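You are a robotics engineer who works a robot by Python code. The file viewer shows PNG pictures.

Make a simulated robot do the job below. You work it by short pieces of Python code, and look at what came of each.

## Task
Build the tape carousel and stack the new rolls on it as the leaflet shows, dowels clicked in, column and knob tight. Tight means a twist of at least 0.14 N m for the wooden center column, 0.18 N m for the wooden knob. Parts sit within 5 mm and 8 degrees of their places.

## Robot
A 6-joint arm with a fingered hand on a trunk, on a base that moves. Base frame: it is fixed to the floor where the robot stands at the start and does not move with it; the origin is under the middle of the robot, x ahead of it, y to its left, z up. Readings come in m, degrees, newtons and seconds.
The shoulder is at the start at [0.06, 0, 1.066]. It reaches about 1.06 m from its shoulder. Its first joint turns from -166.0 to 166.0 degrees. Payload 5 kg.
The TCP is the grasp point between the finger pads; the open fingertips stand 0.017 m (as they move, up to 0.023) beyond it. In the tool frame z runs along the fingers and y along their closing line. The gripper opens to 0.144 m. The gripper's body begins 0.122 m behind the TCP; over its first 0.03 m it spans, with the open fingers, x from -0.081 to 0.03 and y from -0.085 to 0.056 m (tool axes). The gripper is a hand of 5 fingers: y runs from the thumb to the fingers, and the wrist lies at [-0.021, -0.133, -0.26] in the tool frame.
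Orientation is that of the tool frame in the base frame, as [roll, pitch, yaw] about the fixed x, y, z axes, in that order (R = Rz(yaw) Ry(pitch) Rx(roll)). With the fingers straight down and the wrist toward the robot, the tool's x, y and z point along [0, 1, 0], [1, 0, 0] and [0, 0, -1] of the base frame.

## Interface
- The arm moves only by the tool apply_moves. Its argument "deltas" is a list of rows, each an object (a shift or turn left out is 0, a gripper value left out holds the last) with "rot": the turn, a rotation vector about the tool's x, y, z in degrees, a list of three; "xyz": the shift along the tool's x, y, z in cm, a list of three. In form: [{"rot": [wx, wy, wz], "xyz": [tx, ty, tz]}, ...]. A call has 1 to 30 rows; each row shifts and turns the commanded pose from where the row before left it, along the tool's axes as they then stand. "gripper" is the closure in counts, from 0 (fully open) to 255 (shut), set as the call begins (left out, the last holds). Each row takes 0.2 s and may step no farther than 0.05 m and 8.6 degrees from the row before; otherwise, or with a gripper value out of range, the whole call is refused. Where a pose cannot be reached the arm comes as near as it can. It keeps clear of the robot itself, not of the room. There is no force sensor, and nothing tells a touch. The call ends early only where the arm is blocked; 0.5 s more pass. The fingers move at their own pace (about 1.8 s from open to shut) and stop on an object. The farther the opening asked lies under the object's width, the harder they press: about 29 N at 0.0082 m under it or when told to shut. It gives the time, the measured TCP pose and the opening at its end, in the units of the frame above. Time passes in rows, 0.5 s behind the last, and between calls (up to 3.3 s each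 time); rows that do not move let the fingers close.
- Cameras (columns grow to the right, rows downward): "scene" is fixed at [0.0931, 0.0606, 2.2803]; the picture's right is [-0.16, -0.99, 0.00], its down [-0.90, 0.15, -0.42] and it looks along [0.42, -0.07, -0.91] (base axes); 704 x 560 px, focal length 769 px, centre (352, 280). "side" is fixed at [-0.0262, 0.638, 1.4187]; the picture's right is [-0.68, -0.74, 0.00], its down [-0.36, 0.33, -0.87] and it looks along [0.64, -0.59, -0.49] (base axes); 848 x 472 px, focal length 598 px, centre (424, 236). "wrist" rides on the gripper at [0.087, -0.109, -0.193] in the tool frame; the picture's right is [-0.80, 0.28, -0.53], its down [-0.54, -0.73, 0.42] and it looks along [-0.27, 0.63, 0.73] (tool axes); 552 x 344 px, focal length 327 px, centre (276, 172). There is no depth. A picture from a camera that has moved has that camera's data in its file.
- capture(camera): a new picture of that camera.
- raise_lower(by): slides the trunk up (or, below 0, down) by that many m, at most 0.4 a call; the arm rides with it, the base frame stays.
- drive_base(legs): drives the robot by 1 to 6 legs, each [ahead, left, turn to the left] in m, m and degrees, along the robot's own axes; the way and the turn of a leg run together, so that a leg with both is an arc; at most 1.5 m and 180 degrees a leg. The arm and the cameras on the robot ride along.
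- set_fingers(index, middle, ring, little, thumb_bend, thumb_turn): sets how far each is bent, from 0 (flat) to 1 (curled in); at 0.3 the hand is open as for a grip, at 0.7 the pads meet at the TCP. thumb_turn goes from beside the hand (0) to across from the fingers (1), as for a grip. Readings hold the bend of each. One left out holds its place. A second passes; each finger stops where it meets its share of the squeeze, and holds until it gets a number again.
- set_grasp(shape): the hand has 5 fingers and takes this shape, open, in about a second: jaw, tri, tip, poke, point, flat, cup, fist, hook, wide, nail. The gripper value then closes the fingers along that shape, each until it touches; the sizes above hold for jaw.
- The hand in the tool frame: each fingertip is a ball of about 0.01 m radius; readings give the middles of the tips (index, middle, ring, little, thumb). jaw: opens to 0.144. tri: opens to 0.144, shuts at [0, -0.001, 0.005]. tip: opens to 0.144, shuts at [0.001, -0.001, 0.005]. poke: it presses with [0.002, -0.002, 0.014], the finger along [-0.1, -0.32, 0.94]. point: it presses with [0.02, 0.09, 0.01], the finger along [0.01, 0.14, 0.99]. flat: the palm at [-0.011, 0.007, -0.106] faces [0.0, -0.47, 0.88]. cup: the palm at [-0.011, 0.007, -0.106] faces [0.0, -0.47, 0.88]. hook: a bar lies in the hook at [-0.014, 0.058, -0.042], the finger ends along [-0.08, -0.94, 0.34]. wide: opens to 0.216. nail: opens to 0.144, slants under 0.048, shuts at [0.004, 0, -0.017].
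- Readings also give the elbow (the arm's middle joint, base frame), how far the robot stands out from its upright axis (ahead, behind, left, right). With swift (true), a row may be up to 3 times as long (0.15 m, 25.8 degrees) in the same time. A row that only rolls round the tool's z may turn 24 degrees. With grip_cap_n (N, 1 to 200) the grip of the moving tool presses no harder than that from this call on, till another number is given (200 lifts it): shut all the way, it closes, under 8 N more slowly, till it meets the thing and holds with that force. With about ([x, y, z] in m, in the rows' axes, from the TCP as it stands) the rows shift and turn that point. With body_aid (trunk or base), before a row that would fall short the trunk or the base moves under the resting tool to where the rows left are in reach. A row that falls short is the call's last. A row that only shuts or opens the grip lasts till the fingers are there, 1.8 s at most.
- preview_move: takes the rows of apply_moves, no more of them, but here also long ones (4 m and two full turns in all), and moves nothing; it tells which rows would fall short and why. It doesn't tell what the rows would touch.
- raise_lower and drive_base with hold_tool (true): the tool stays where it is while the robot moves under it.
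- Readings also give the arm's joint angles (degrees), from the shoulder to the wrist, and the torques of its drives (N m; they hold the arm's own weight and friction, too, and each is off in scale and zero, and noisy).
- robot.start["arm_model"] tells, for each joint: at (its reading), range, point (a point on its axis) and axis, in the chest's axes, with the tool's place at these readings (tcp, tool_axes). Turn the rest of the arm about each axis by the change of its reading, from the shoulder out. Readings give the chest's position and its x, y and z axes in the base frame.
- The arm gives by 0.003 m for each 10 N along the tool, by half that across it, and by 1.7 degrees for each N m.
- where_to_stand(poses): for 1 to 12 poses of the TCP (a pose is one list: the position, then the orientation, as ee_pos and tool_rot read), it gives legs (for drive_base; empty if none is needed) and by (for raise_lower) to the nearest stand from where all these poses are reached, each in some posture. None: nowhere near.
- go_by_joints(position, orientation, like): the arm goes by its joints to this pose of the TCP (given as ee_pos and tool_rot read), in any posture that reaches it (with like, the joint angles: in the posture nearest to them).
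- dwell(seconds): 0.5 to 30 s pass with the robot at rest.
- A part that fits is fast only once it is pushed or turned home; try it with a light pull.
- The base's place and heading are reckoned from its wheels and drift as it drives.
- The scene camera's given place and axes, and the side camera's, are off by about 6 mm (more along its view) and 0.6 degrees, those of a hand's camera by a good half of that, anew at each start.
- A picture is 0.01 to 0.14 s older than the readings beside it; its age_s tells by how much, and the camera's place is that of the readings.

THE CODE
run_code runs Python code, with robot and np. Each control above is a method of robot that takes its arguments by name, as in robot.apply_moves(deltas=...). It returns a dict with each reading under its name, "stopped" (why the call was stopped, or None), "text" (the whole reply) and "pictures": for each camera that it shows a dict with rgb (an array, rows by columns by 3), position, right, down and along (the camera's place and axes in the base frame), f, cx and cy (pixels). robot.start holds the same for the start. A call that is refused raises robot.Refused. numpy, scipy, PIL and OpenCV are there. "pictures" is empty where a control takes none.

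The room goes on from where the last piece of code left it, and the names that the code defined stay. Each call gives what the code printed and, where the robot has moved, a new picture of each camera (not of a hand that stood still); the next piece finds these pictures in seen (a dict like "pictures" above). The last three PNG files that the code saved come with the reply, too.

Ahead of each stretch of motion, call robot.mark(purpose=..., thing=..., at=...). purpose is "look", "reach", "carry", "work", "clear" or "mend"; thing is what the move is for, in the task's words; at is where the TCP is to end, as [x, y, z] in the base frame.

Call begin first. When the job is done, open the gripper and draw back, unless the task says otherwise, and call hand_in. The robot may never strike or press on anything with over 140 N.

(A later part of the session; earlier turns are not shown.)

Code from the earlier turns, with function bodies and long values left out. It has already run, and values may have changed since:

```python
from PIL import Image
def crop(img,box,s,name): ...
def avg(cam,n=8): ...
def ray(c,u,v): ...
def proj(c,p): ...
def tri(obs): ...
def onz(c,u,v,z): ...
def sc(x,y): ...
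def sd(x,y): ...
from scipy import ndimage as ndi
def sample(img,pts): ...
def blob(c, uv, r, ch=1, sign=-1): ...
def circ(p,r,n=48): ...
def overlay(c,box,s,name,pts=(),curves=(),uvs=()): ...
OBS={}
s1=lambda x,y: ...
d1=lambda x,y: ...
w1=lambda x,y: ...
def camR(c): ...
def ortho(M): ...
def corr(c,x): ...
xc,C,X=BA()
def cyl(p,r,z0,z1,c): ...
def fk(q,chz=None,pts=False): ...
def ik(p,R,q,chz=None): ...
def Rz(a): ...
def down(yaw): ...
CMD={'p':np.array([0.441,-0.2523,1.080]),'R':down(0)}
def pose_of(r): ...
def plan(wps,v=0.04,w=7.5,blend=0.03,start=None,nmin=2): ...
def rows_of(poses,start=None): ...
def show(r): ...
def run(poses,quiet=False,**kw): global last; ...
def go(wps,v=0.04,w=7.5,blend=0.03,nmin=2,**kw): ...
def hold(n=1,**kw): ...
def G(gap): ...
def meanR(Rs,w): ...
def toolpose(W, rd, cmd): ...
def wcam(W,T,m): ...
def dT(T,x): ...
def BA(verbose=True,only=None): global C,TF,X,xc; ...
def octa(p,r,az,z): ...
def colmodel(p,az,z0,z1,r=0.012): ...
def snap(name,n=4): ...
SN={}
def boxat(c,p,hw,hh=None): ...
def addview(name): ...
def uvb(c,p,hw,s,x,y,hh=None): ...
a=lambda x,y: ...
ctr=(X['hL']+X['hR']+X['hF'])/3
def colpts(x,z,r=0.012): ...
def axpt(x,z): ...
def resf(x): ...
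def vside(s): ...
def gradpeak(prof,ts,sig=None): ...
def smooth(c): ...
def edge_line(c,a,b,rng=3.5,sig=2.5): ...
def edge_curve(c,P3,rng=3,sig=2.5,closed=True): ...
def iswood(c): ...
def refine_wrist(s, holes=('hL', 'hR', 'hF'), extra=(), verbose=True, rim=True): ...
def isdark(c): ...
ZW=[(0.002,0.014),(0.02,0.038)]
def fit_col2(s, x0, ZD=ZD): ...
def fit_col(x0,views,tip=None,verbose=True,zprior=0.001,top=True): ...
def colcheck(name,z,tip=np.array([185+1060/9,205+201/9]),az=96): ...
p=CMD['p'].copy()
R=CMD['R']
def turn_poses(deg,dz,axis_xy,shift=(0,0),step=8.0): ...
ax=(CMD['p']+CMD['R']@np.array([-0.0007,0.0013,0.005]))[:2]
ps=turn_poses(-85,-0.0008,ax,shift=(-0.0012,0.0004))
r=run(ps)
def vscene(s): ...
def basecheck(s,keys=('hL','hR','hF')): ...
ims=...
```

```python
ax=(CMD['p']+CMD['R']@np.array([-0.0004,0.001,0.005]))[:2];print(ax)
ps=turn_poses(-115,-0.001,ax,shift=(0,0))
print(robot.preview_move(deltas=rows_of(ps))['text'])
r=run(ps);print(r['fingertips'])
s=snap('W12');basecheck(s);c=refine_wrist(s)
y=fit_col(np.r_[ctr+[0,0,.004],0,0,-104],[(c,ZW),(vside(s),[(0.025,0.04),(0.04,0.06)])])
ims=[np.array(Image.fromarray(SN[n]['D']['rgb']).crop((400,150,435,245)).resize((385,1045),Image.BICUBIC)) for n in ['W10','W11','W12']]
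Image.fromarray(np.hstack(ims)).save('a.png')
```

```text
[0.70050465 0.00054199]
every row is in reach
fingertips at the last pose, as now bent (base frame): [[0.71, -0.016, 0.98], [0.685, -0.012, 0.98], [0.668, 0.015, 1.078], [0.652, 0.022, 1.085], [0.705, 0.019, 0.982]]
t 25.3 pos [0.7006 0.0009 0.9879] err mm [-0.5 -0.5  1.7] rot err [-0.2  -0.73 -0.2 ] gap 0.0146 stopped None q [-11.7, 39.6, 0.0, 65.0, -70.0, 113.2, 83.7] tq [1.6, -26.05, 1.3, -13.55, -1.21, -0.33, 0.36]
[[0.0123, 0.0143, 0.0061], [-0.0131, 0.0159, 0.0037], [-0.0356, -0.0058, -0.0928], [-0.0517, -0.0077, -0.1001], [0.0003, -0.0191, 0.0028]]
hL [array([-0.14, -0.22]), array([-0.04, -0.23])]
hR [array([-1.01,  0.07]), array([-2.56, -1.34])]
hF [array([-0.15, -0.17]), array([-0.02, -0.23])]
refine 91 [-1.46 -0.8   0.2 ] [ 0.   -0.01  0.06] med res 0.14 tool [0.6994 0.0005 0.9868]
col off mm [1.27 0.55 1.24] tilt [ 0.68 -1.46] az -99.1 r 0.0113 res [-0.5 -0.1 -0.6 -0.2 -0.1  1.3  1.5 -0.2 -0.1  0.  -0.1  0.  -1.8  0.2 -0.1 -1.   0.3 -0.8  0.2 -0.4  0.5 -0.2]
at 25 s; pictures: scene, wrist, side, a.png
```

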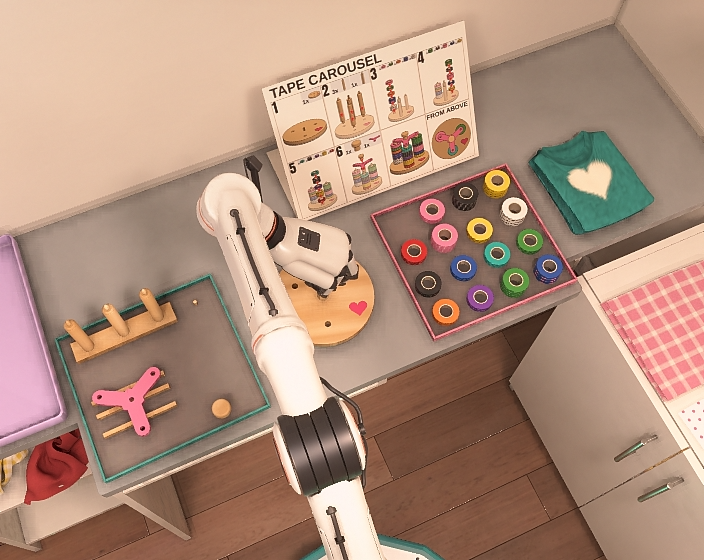

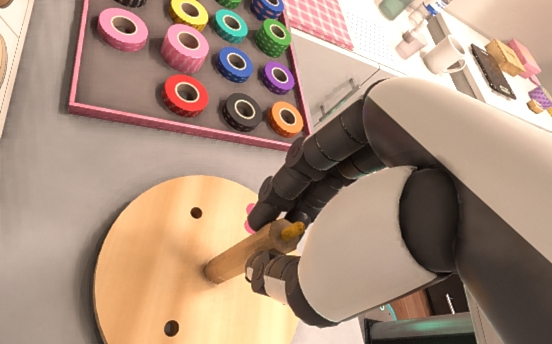

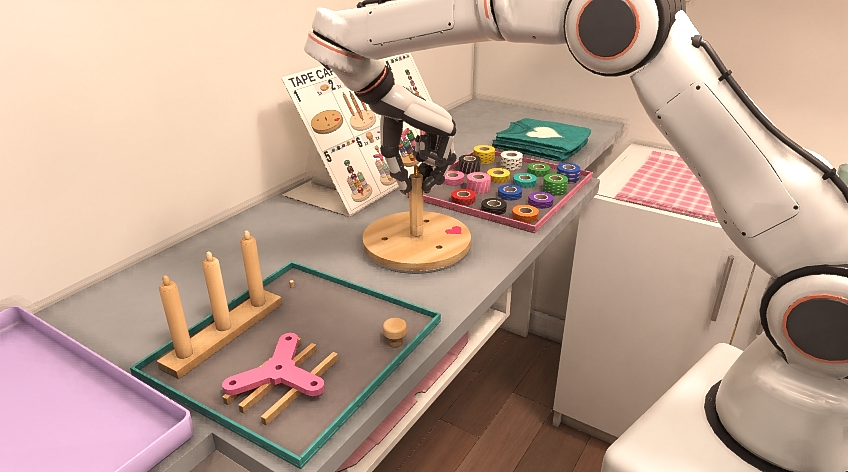

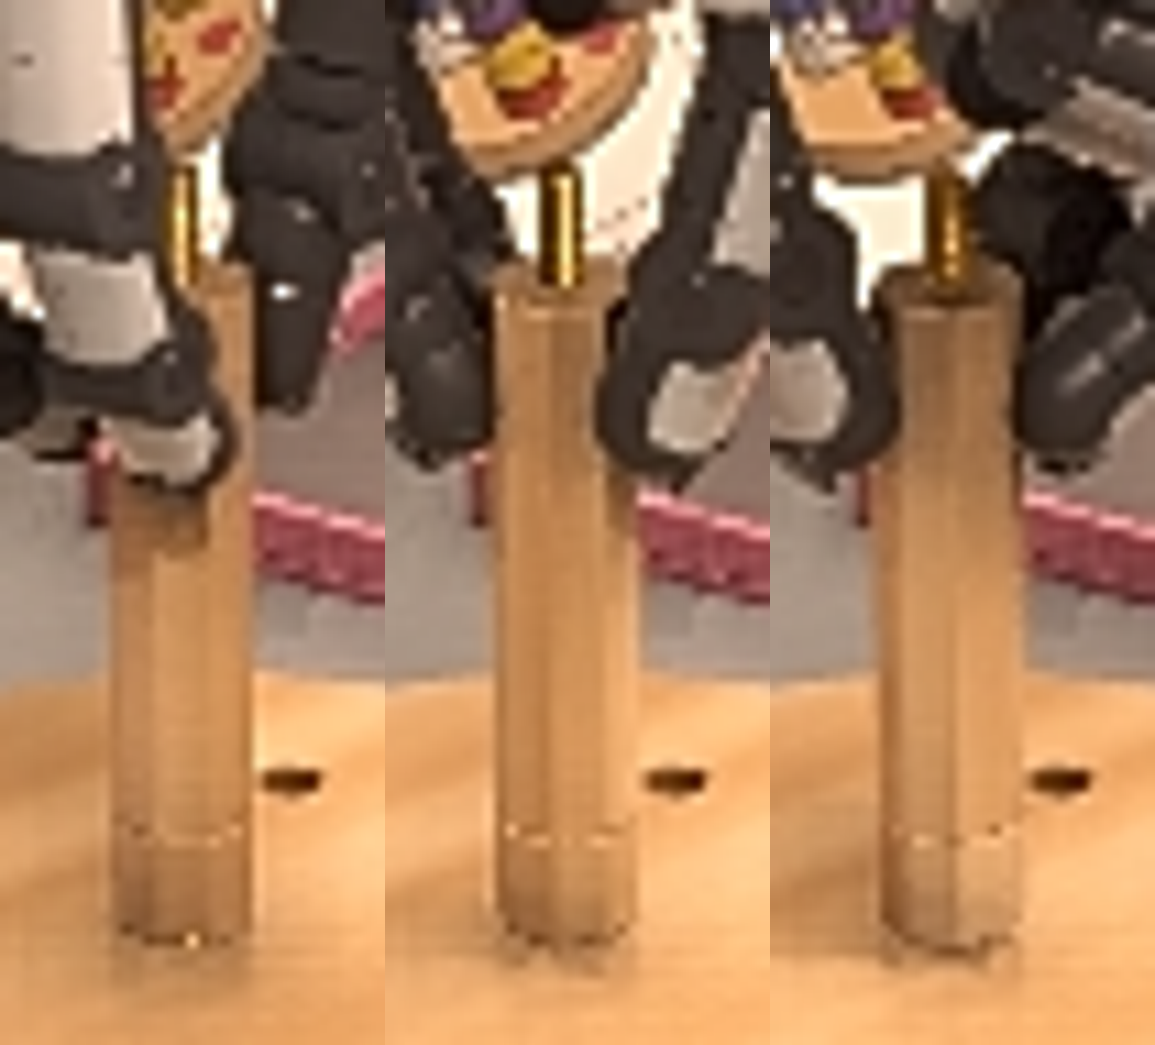

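```python
ims=[np.array(Image.fromarray(SN[n]['W']['rgb']).crop((195,205,315,295)).resize((840,630),Image.BICUBIC)) for n in ['W10','W12']]
Image.fromarray(np.vstack(ims)).save('a.png')
for n in ['W9','W10','W11','W12']:
    c=vside(SN[n]);print(n,'top face back edge',edge_line(c,np.array([419.2,174.]),np.array([421.2,174.]))[0].round(2),'bottom',edge_line(c,np.array([414.,235.6]),np.array([420.,235.6]),rng=2.5)[0].round(2), 'stud tip',edge_line(c,np.array([415.3,165.]),np.array([417.,165.]),rng=2.5)[0].round(2))
print(proj(C['D'],np.array([ctr+[0,0,.135],ctr+[0,0,.140]])))
```

```text
W9 top face back edge [420.2  170.94] bottom [417.   233.22] stud tip [416.15 167.06]
W10 top face back edge [420.2  172.56] bottom [417.   236.02] stud tip [416.15 165.  ]
W11 top face back edge [420.2  173.03] bottom [417.  236.2] stud tip [416.15 166.  ]
W12 top face back edge [420.2  173.97] bottom [417.   237.06] stud tip [416.15 165.78]
[[416.12099164 167.66669226]
 [416.08770021 164.99577836]]
at 25 s; pictures: a.png
```

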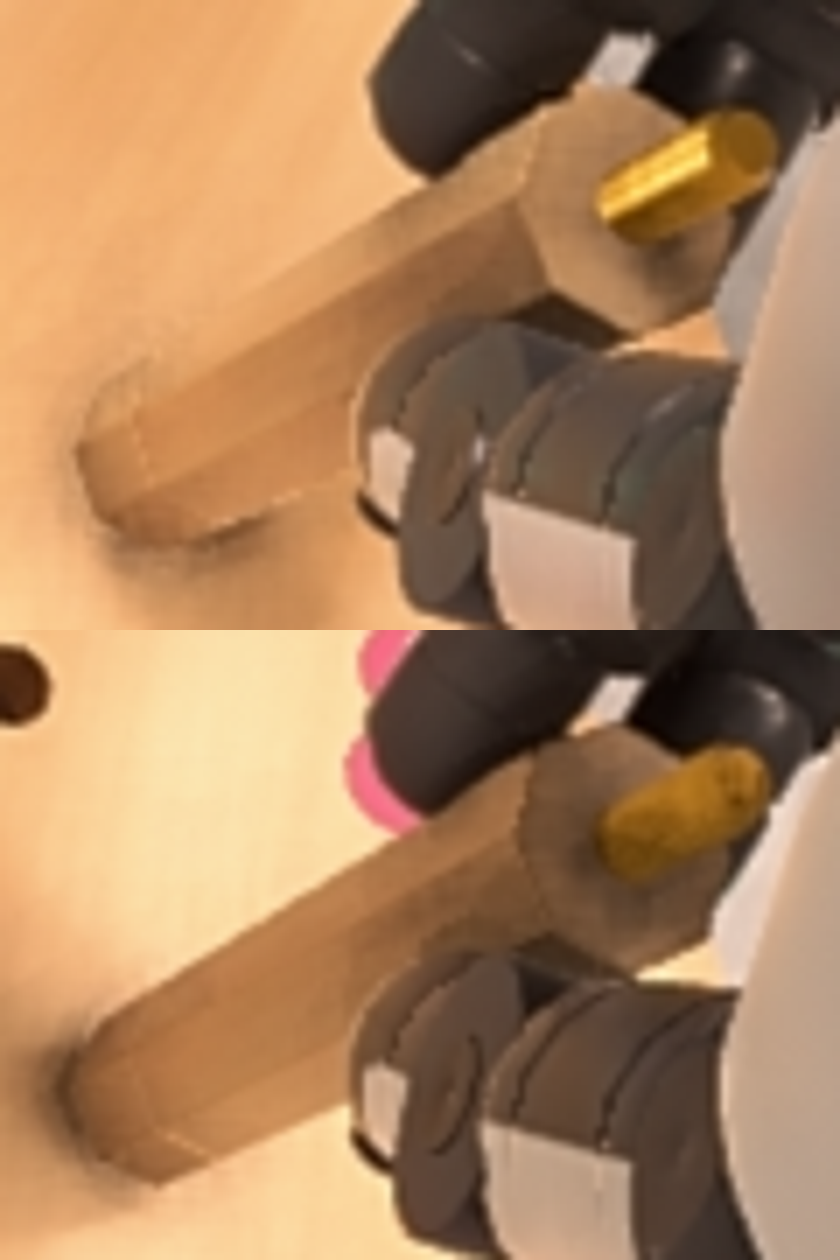

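```python
AX=np.array([0.6997,0.0]);OFFC=np.array([-0.0004,0.001,0])
def bias(yaw): return np.array([np.interp(yaw,[-110,0,95],[.0012,.0006,.0021]),np.interp(yaw,[-110,0,95],[.0006,.0003,0.0])])
def spin(y0,y1,z0,z1,axis,off,step=12.):
    n=int(np.ceil(abs(y1-y0)/step))+1;sp=np.ones(n);sp[0]=sp[-1]=0.5;t=np.cumsum(sp)/sp.sum();out=[]
    for k in t:
        yw=y0+k*(y1-y0);R=down(yw);out.append((np.r_[axis+bias(yw),z0+k*(z1-z0)]-R@off,R))
    return out
robot.mark(purpose='work',thing='wooden center column',at=[0.70,0.0,0.984])
ps=[(CMD['p'],CMD['R'])]+spin(-105,110,0.9862,0.9858,AX,OFFC,step=16)
try: print(robot.preview_move(deltas=rows_of(ps))['text'])
except Exception as e: print(e)
print(rows_of(ps)[:4])
```

```text
every row is in reach
fingertips at the last pose, as now bent (base frame): [[0.684, 0.007, 0.98], [0.708, 0.018, 0.981], [0.736, 0.004, 1.078], [0.753, 0.008, 1.085], [0.708, -0.02, 0.981]]
[{'xyz': [0.0, 0.0, 0.0], 'rot': [0.0, 0.0, 0.0]}, {'xyz': [0.021, -0.0169, 0.0028], 'rot': [-0.1744, -0.4567, -7.6785]}, {'xyz': [-0.0357, -0.0018, 0.0029], 'rot': [0.0, 0.0, -15.3571]}, {'xyz': [-0.0368, -0.004, 0.0029], 'rot': [0.0, 0.0, -15.3571]}]
at 25 s; pictures: scene, wrist, side
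```

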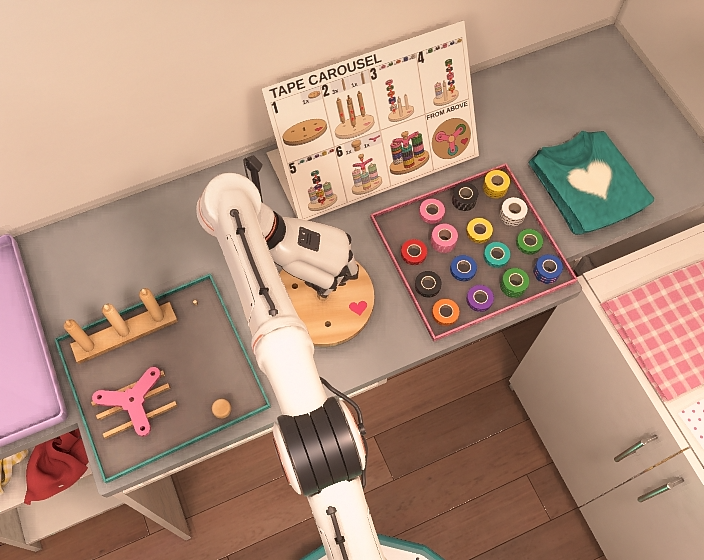

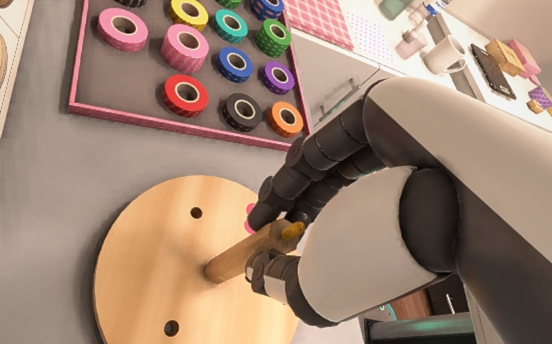

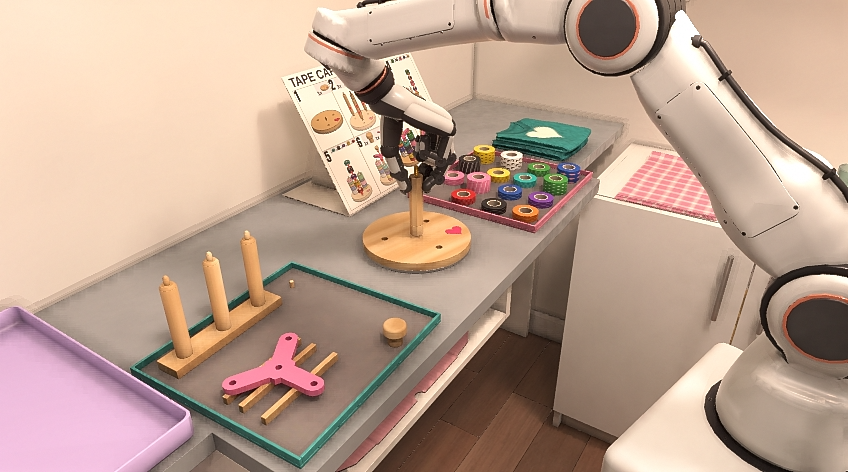

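```python
ps=[(CMD['p'],CMD['R'])]+spin(-105,110,0.9862,0.9858,AX,OFFC,step=14)
r=run(ps,gripper=G(0.05))
s=snap('W13');basecheck(s,('hL','hF'));c=refine_wrist(s)
y=fit_col(np.r_[AX,ctr[2]+.004,0,0,-104+225],[(c,ZW+[(0.05,0.08)]),(vside(s),[(0.025,0.04),(0.04,0.06)])],zprior=0.003)
overlay(c,(185,205,315,300),7,'a.png',curves=[colpts(y,0,y[6]),colpts(y,.115,y[6])],pts=[axpt(y,.135)])
overlay(vside(s),(400,150,435,245),10,'b.png',curves=[colpts(y,0,y[6]),colpts(y,.115,y[6])])
```

```text
t 30.7 pos [ 0.7016 -0.0018  0.9856] err mm [-0.2 -0.7 -0.2] rot err [-0.03 -0.22 -0.  ] gap 0.0513 stopped None q [9.7, 51.8, 0.0, 44.6, -12.9, 127.3, -163.5] tq [2.72, -32.68, 1.17, -14.38, 2.27, 2.04, 0.36]
hL [array([-0.05, -0.21]), array([ 0.22, -0.46])]
hF [array([-0.1 , -0.09]), array([-0.04, -0.2 ])]
refine 83 [-0.54  0.3  -0.55] [-0.    0.1  -0.28] med res 0.07 tool [ 0.7005 -0.0016  0.9845]
col off mm [ 0.49 -0.15  3.25] tilt [-0.27 -0.19] az 124.6 r 0.0113 res [-0.1  0.2  0.1  2.  -0.1 -0.8  0.6 -0.1 -0.5  0.3  0.1  0.2 -1.9 -0.   1.2  0.2  0.1 -0.  -0.1  0.  -0.3 -0.1 -0.1 -0.   0.4 -0.2]
at 31 s; pictures: scene, wrist, side, a.png, b.png
```

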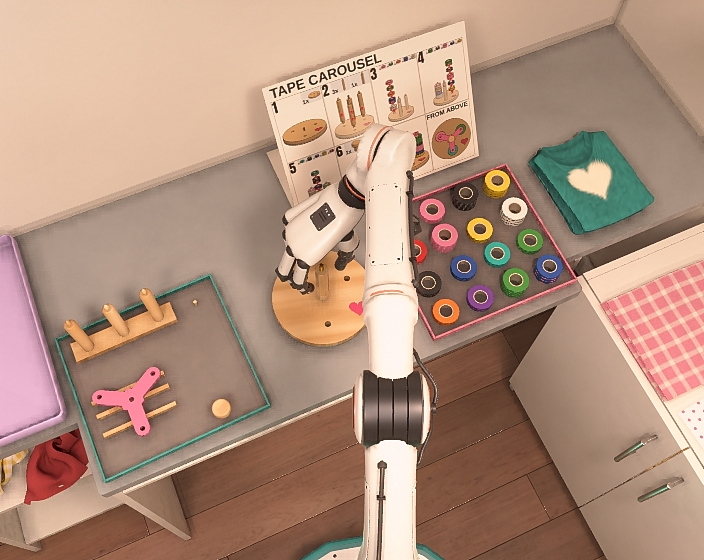

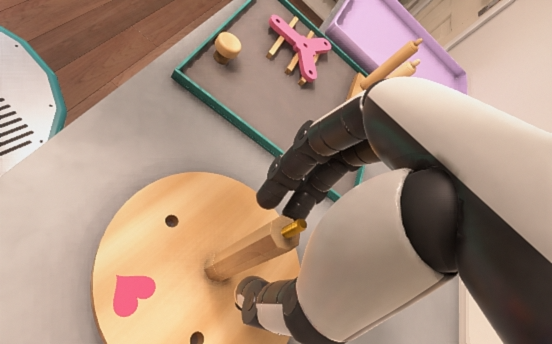

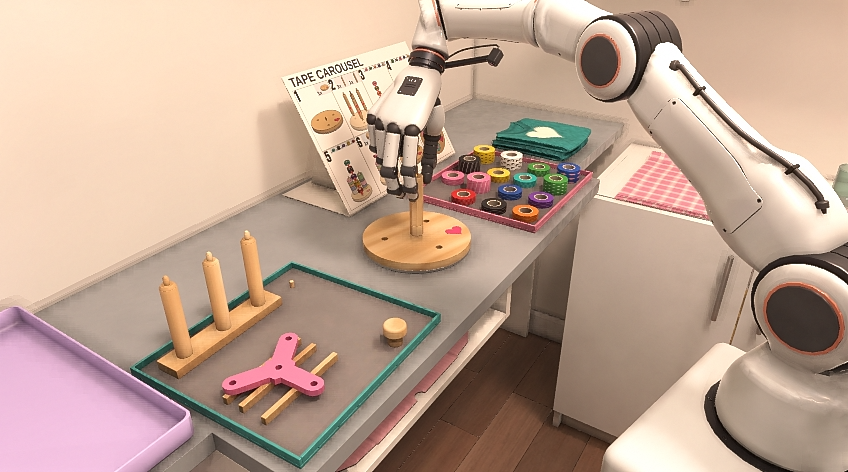

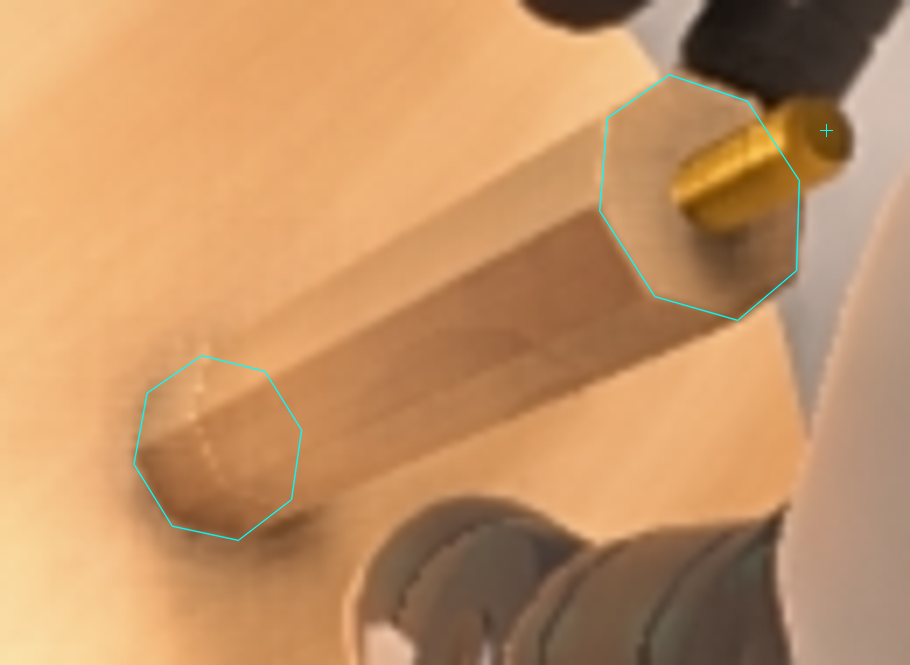

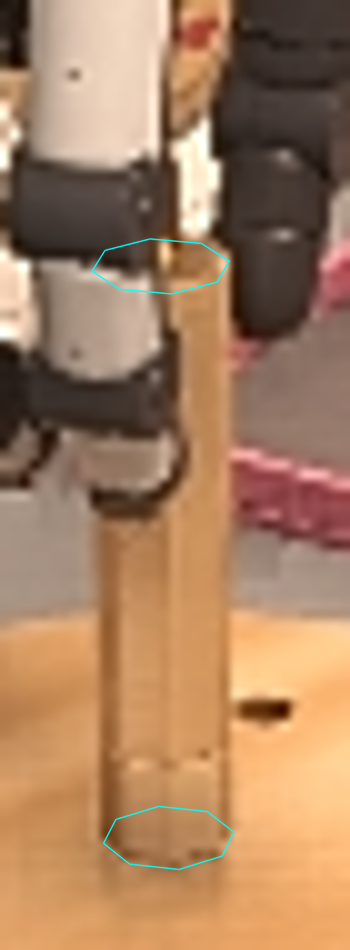

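```python
ps=[(CMD['p'],CMD['R'])]+spin(110,-115,0.9858,0.9843,AX,OFFC,step=9)
print(len(ps),robot.preview_move(deltas=rows_of(ps))['text'])
r=run(ps,gripper=255,grip_cap_n=20);print(r['fingertips'])
s=snap('W14');basecheck(s,('hL','hF'));c=refine_wrist(s)
y=fit_col(np.r_[AX,ctr[2]+.003,0,0,-112],[(c,ZW),(vside(s),[(0.025,0.04),(0.04,0.06)])],zprior=0.003)
overlay(c,(185,205,315,300),7,'a.png',curves=[colpts(y,0,y[6]),colpts(y,.115,y[6])],pts=[axpt(y,.135)])
def strip(names):
    ims=[np.array(Image.fromarray(SN[n]['D']['rgb']).crop((402,155,432,245)).resize((300,900),Image.BICUBIC)) for n in names]
    Image.fromarray(np.hstack(ims)).save('b.png')
strip(['W10','W11','W12','W14'])
```

```text
27 every row is in reach
fingertips at the last pose, as now bent (base frame): [[0.698, -0.037, 0.977], [0.675, -0.026, 0.978], [0.674, 0.024, 1.061], [0.66, 0.032, 1.071], [0.717, 0.034, 0.979]]
t 38.1 pos [0.7008 0.0007 0.9838] err mm [-0.9 -0.6 -0.5] rot err [-0.44 -0.24 -0.  ] gap 0.0153 stopped None q [-11.0, 45.1, 0.0, 56.4, -74.3, 125.5, 82.2] tq [1.7, -28.72, 1.32, -14.18, -1.51, -0.74, 0.45]
[[0.0128, 0.0136, 0.0038], [-0.0111, 0.015, 0.0049], [-0.0347, -0.0071, -0.0921], [-0.0525, -0.0086, -0.1003], [0.001, -0.0195, 0.0034]]
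hL [array([-0.34, -0.11]), array([-0.07, -0.23])]
hF [array([-0.19, -0.21]), array([-0.03, -0.23])]
refine 84 [-1.5  -0.58  0.38] [-0.05 -0.09  0.28] med res 0.1 tool [0.6995 0.0003 0.984 ]
col off mm [-0.14  0.18  2.97] tilt [ 0.19 -0.06] az -109.7 r 0.0115 res [-0.1 -0.1 -2.1 -0.   0.2  0.   0.   0.  -0.1 -0.  -0.  -0.1  0.  -0.2  0.2 -0.5  0.4 -0.   0.  -0.   0.2 -0.1]
at 38 s; pictures: scene, wrist, side, a.png, b.png
```

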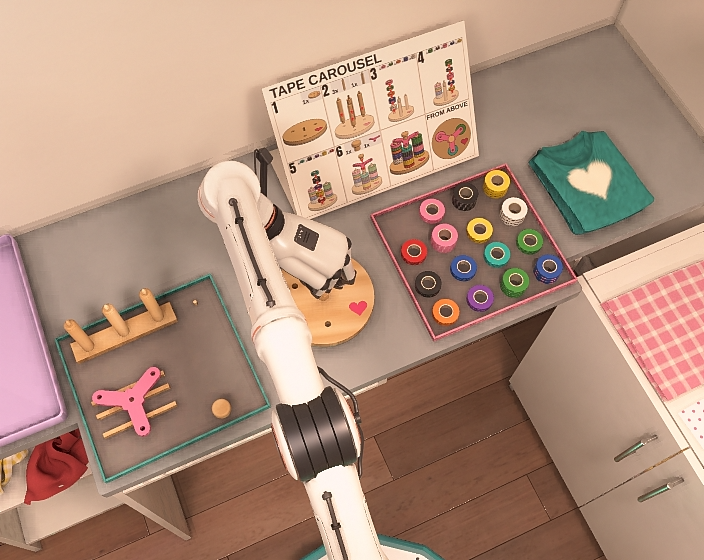

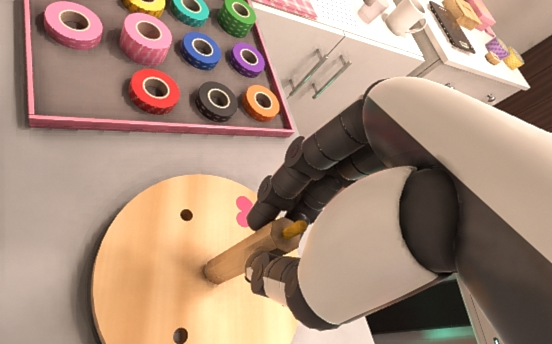

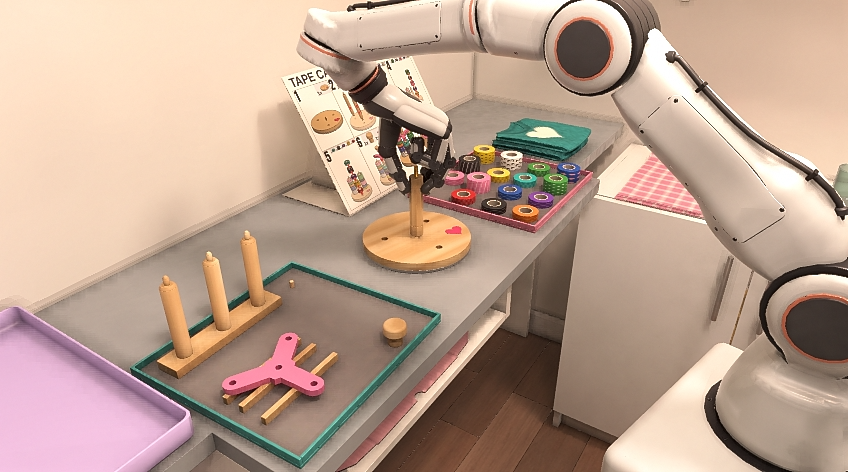

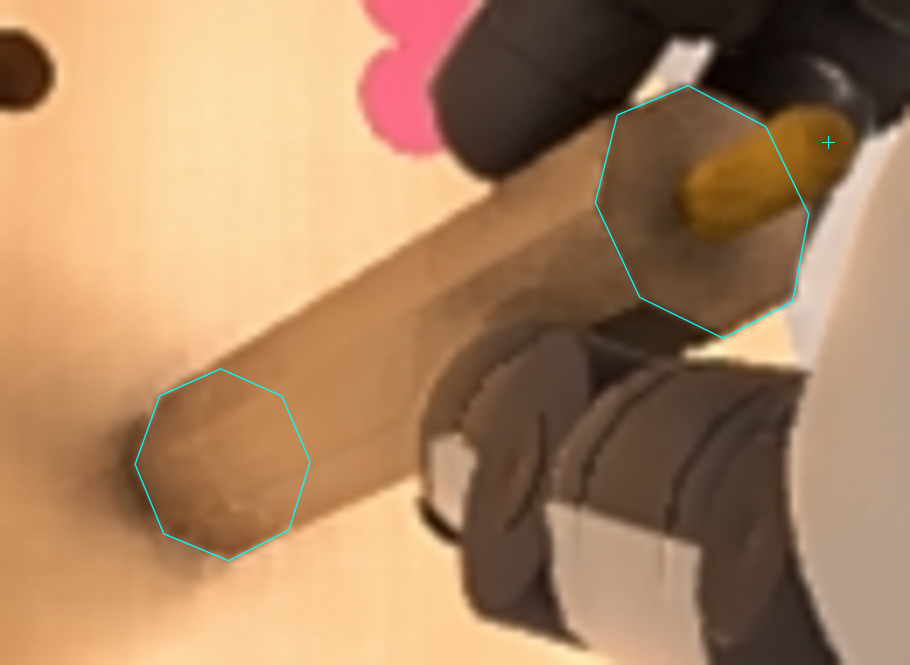

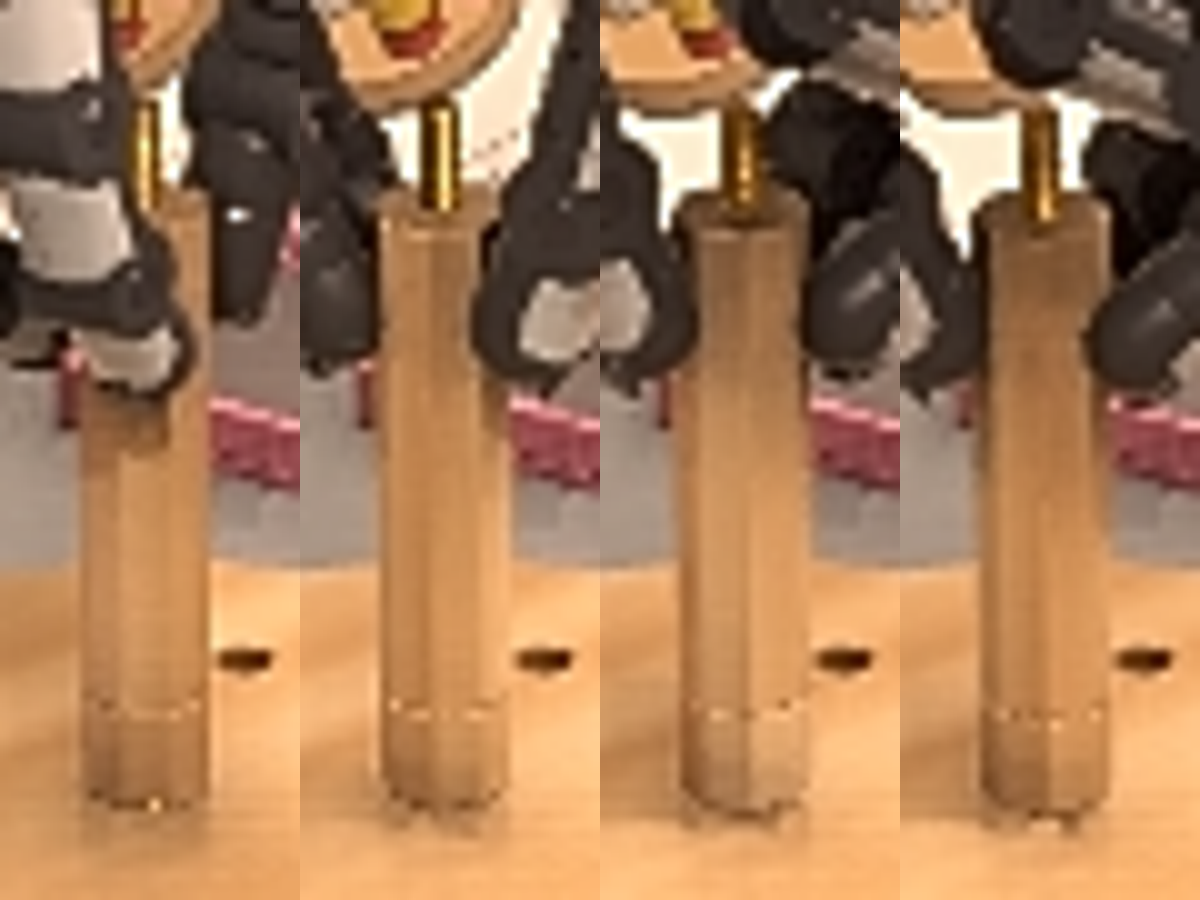

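```python
def baseangle(s):
    # turn of the base from its holes in the side picture
    out=[]
    for k in ('hL','hF'):
        u=blob(vside(s),proj(C['D'],X[k]),5.5);p=onz(C['D'],*u,ctr[2]);out.append(p)
    d=out[0]-out[1];d0=X['hL']-X['hF'];return np.degrees(np.arctan2(d[1],d[0])-np.arctan2(d0[1],d0[0])).round(1)
def colstate(name,az,z):
    s=snap(name);print('base turn',baseangle(s));c=refine_wrist(s)
    y=fit_col(np.r_[AX,ctr[2]+z,0,0,az],[(c,ZW),(vside(s),[(0.025,0.04),(0.04,0.06)])],zprior=0.003)
    overlay(c,(185,205,315,300),6,'a.png',curves=[colpts(y,0,y[6]),colpts(y,.115,y[6])],pts=[axpt(y,.135)]);return s,y
r=run([(CMD['p'],CMD['R'])]+spin(-115,110,0.9843,0.9848,AX,OFFC,step=15),gripper=G(0.05))
r=run([(CMD['p'],CMD['R'])]+spin(110,-115,0.9848,0.9832,AX,OFFC,step=9),gripper=255,grip_cap_n=20);print(r['fingertips'])
s,y=colstate('W15',-110,0.002);strip(['W10','W12','W14','W15'])
```

```text
t 43.6 pos [ 0.7022 -0.0013  0.9822] err mm [ 0.4 -0.2 -2.6] rot err [ 0.13 -0.06 -0.4 ] gap 0.0512 stopped None q [9.7, 51.9, 0.0, 44.8, -12.5, 126.8, -163.0] tq [2.18, -31.63, 1.31, -14.33, 2.18, 1.91, 0.28]
t 51.0 pos [0.7015 0.0011 0.9819] err mm [-0.2 -0.2 -1.3] rot err [ 0.01 -0.22  0.1 ] gap 0.015 stopped None q [-10.9, 45.0, 0.0, 56.7, -73.5, 124.8, 82.6] tq [3.67, -29.22, 1.23, -14.67, -2.24, -0.81, 0.44]
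[[0.0129, 0.0159, 0.0058], [-0.0131, 0.0148, 0.0045], [-0.0364, -0.0058, -0.0934], [-0.0523, -0.008, -0.1001], [0.0, -0.0176, 0.0031]]
base turn -0.2
refine 90 [-2.4  -0.18 -0.65] [ 0.02 -0.06  0.33] med res 0.11 tool [0.6994 0.0011 0.981 ]
col off mm [2.03 0.36 1.63] tilt [ 0.58 -1.26] az -108.9 r 0.0117 res [-0.1 -0.   0.7 -1.3 -0.5  0.1 -0.8  0.1  0.5 -2.8 -0.1 -0.  -0.7 -0.6  0.5  0.3 -0.1 -0.9  1.8 -0.   0.2 -0.3  0.1  0.1]
at 51 s; pictures: scene, wrist, side, a.png, b.png
```

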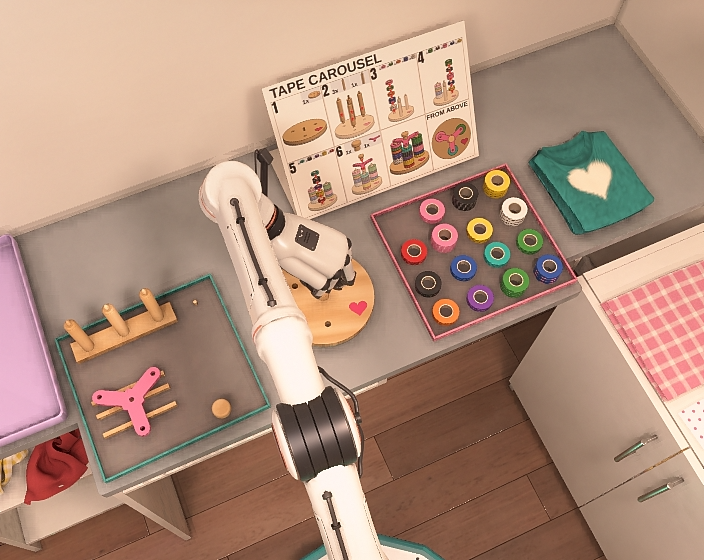

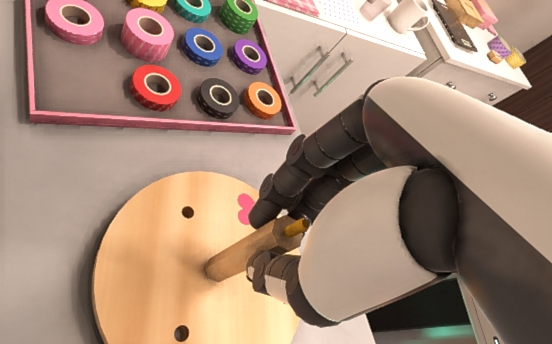

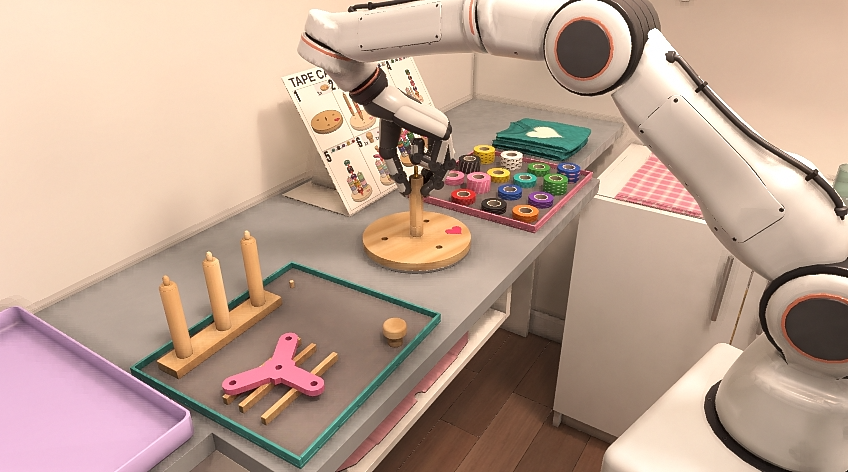

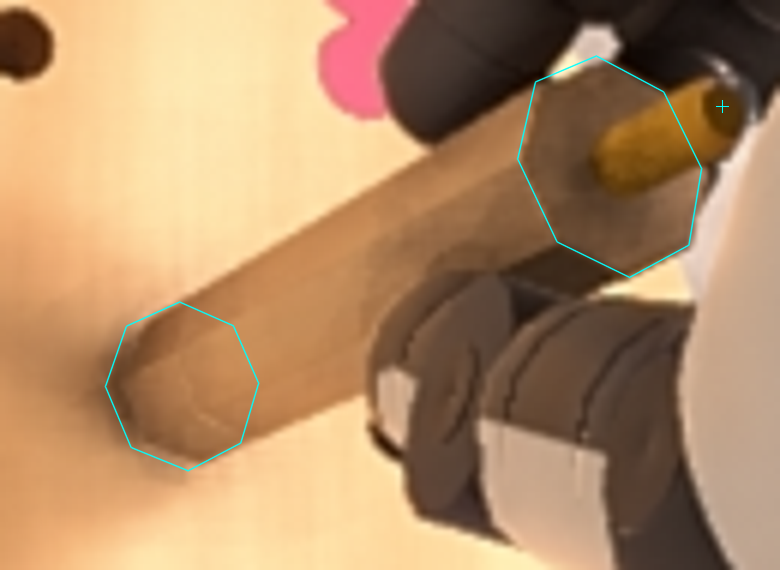

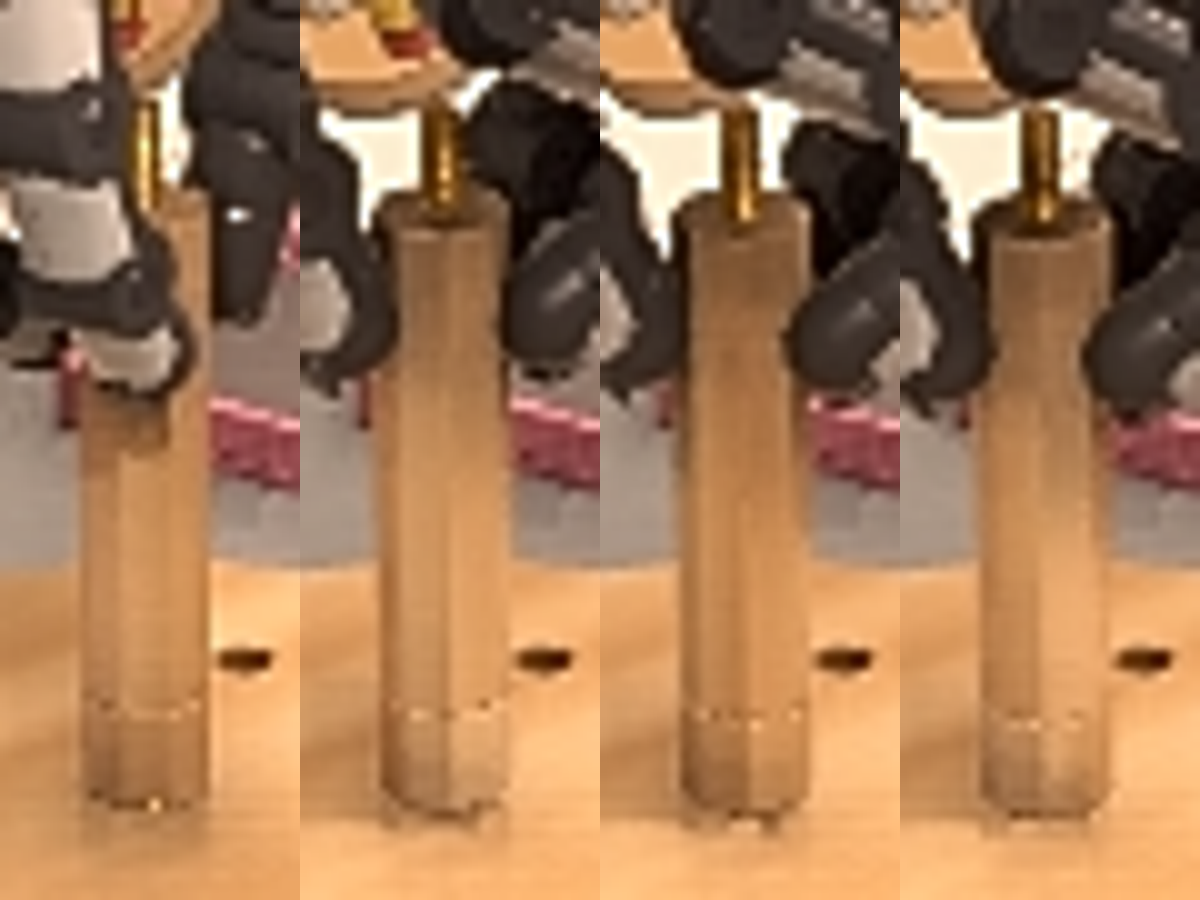

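```python
r=run([(CMD['p'],CMD['R'])]+spin(-115,110,0.9832,0.9848,AX,OFFC,step=15),gripper=G(0.05))
s,y=colstate('W16',116,0.002)
r=run([(CMD['p'],CMD['R'])]+spin(110,-115,0.9848,0.9828,AX,OFFC,step=9),gripper=255,grip_cap_n=20);print(r['fingertips'])
s,y=colstate('W17',-110,0.002);strip(['W13','W16','W15','W17'])
```

```text
t 56.4 pos [ 0.7013 -0.0035  0.9823] err mm [-0.5 -2.4 -2.5] rot err [-0.21 -0.29 -0.1 ] gap 0.0519 stopped None q [9.7, 51.8, 0.0, 44.9, -12.7, 126.7, -163.2] tq [1.42, -31.77, 1.34, -14.43, 2.17, 1.95, 0.33]
base turn -0.4
refine 84 [-0.31  0.16 -0.84] [ 0.04  0.09 -0.02] med res 0.07 tool [ 0.701  -0.002   0.9821]
col off mm [ 0.01 -0.06  2.12] tilt [-0.19  0.26] az 115.6 r 0.0114 res [ 0.2 -0.   0.2 -0.  -0.6 -0.   0.2  0.  -0.1  0.1  0.4  0.3 -0.  -0.2  0.   0.  -0.   0.1 -0.  -0.1]
t 64.2 pos [0.7002 0.0027 0.9803] err mm [-1.5  1.4 -2.5] rot err [-0.08 -0.4   0.2 ] gap 0.0146 stopped None q [-11.0, 44.9, 0.0, 57.0, -73.4, 124.5, 83.0] tq [3.25, -29.43, 1.36, -13.69, -2.09, -0.17, 0.34]
[[0.0136, 0.0172, 0.0048], [-0.0122, 0.0169, 0.0052], [-0.0354, -0.0071, -0.0924], [-0.0524, -0.0082, -0.0999], [0.0, -0.017, 0.0045]]
base turn 0.1
refine 92 [-1.46 -0.46  0.16] [-0.03 -0.17  0.29] med res 0.11 tool [0.6996 0.0019 0.9807]
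col off mm [1.95 0.23 0.54] tilt [ 0.4  -1.18] az -106.4 r 0.0116 res [-0.1  0.   0.6 -1.7 -0.7  0.2 -0.2  0.1  0.4 -2.5 -0.1 -0.  -0.5 -0.5  0.5  0.  -0.1  0.2  0.1 -0.1  0.1 -0.3  0.4 -0. ]
at 64 s; pictures: scene, wrist, side, a.png, b.png
```

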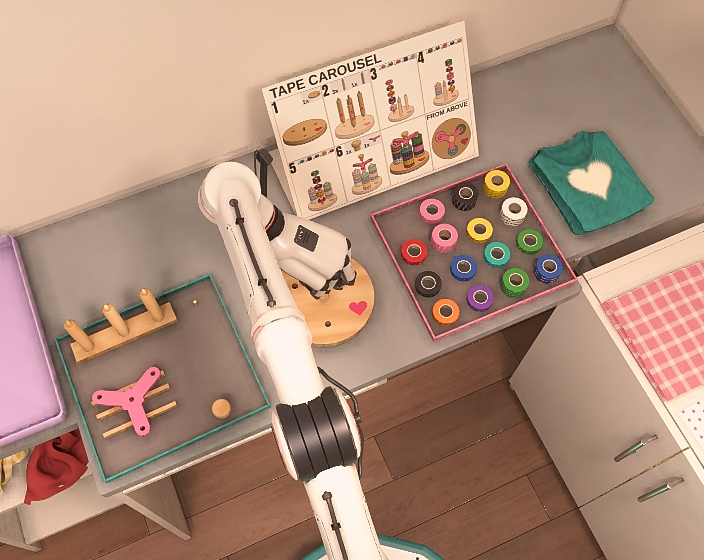

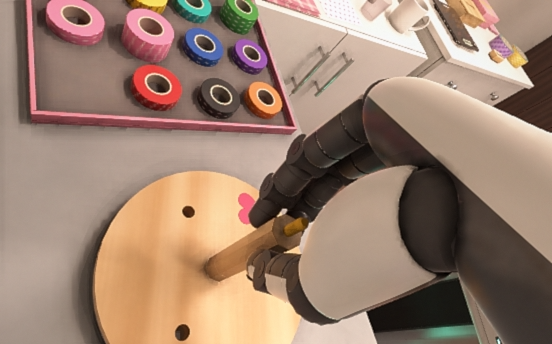

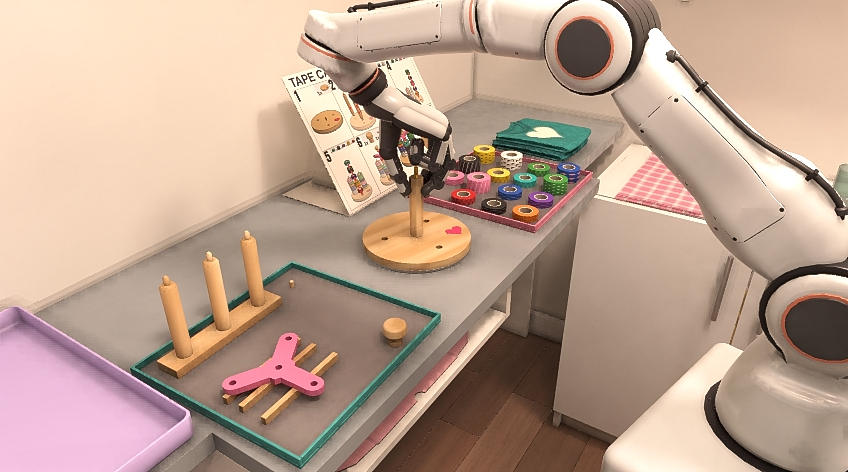

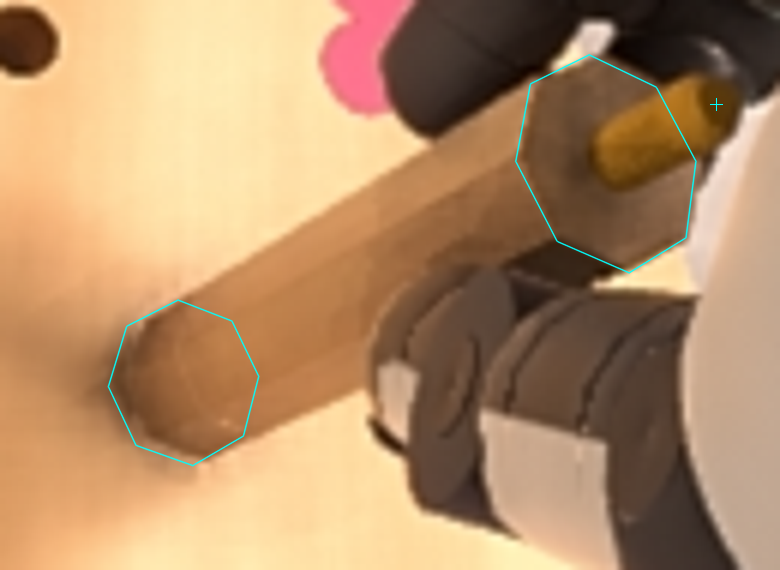

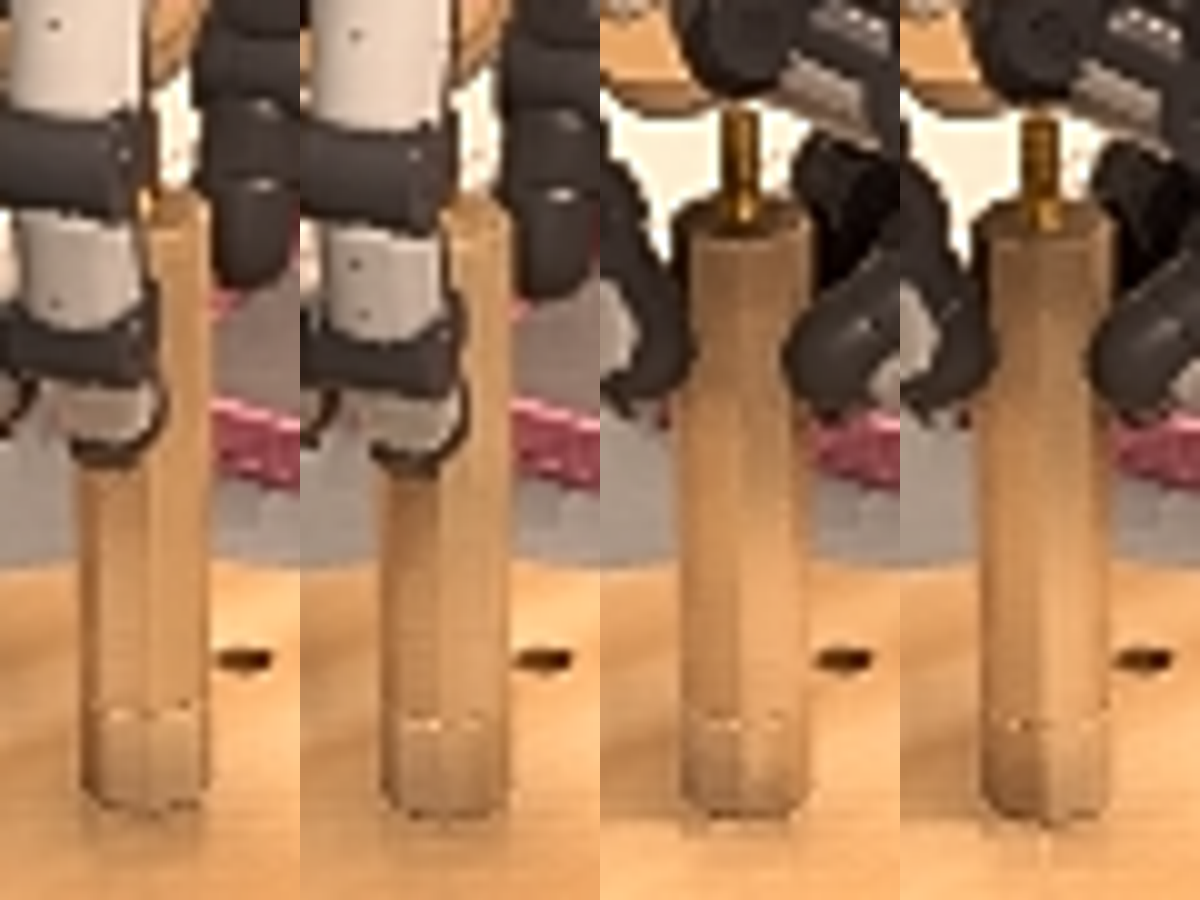

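```python
def col_az(c,z):
    # heading of the column's flats (mod 45) from the outline of its top and its long edges
    best=[]
    im=smooth(c);g=np.sqrt(sum(ndi.sobel(im[...,k],0)**2+ndi.sobel(im[...,k],1)**2 for k in range(3)));g=np.minimum(g,120)
    for az in np.arange(0,45,1.5):
        sc_=0
        for dx in(-.0008,0,.0008):
          for dy in(-.0008,0,.0008):
            x=np.r_[AX+[dx,dy],z,0,0,az];V=colpts(x,.115,.0115);V0=colpts(x,.05,.0115);P=[]
            for i in range(8):
                P+=[V[i]+t*(V[(i+1)%8]-V[i]) for t in np.linspace(0,1,8)]
                if (V[i]-np.r_[AX,V[i][2]])[:2]@(c['position']-V[i])[:2]>-0.0005:P+=[V[i]+t*(V0[i]-V[i]) for t in np.linspace(0,1,12)]
            sc_=max(sc_,sample(g,proj(c,np.array(P))).mean())
        best.append((sc_,az))
    return max(best)[1]
def stroke(y0,y1,z0,z1,seg,name,first_close=True,cap=20,step=9):
    ys=np.linspace(y0,y1,seg+1);zs=np.linspace(z0,z1,seg+1)
    for i in range(seg):
        ps=([(CMD['p'],CMD['R'])] if i==0 and first_close else [])+spin(ys[i],ys[i+1],zs[i],zs[i+1],AX,OFFC,step=step)
        r=run(ps,gripper=255,grip_cap_n=cap);s=snap(f'{name}_{i}',3);b=baseangle(s);c=refine_wrist(s,verbose=False);az=col_az(c,ctr[2]+.001)
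        lag=(az-ys[i+1]+15)%45-15
        print('  yaw',ys[i+1],'base turn',b,'column lag',lag,r['fingertips'][0],r['fingertips'][1],r['fingertips'][4])
        if abs(b)>2 or lag>14 or lag<-5: return ys[i+1]
    return None
for n,yw in[('W14',-115),('W15',-115),('W16',110),('W17',-115),('W11',10)]: print(n,(col_az(SN[n]['Wr'],ctr[2]+.002)-yw+15)%45-15)
r=run([(CMD['p'],CMD['R'])]+spin(-115,110,0.9828,0.9845,AX,OFFC,step=15),gripper=G(0.05))
st=stroke(110,-115,0.9845,0.982,3,'C5');print(st)
ks=[k for k in SN if k.startswith('C5')];strip(['W17']+ks)
ims=[np.array(Image.fromarray(SN[n]['W']['rgb']).crop((195,205,315,295)).resize((600,450),Image.BICUBIC)) for n in ks];Image.fromarray(np.hstack(ims)).save('a.png')
```

```text
W14 8.5
W15 7.0
W16 5.5
W17 4.0
W11 6.5
t 69.6 pos [ 0.7012 -0.0032  0.9819] err mm [-0.6 -2.1 -2.6] rot err [ 0.09  0.03 -0.1 ] gap 0.0511 stopped None q [9.7, 51.9, 0.0, 44.9, -12.6, 126.7, -163.1] tq [1.02, -31.56, 1.45, -14.39, 2.12, 1.91, 0.35]
t 73.8 pos [ 0.6994 -0.0003  0.9796] err mm [-0.4 -0.2 -4.1] rot err [ 0.22  0.03 -0.4 ] gap 0.0152 stopped None q [10.1, 20.8, 0.0, 94.8, 25.4, 50.4, -81.7] tq [0.91, -25.75, 1.56, -16.48, 2.14, -0.33, 0.4]
  yaw 35.0 base turn -0.5 column lag 4.0 [0.0121, 0.0167, 0.0059] [-0.013, 0.0156, 0.0048] [-0.0002, -0.0177, 0.0039]
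t 76.1 pos [0.6984 0.0011 0.9814] err mm [-1.6 -0.3 -1.4] rot err [ 0.22 -0.05 -0.1 ] gap 0.0153 stopped None q [-7.7, 17.3, 0.0, 99.6, -53.4, 50.9, 59.4] tq [-0.36, -23.89, 1.56, -17.09, -0.96, -1.25, 0.37]
  yaw -40.0 base turn -0.2 column lag 5.5 [0.0121, 0.0167, 0.0059] [-0.013, 0.0156, 0.0048] [-0.0008, -0.0172, 0.0039]
t 78.4 pos [0.7007 0.0004 0.979 ] err mm [-1.  -0.9 -3. ] rot err [-0.04 -0.31 -0.2 ] gap 0.0159 stopped None q [-10.9, 45.1, 0.0, 56.8, -73.4, 124.8, 83.0] tq [2.46, -29.13, 1.36, -13.04, -1.78, -0.04, 0.36]
  yaw -115.0 base turn 0.2 column lag 2.5 [0.0121, 0.0167, 0.0059] [-0.013, 0.0156, 0.0048] [0.0013, -0.0185, 0.0031]
None
at 78 s; pictures: scene, wrist, side, b.png, a.png
```

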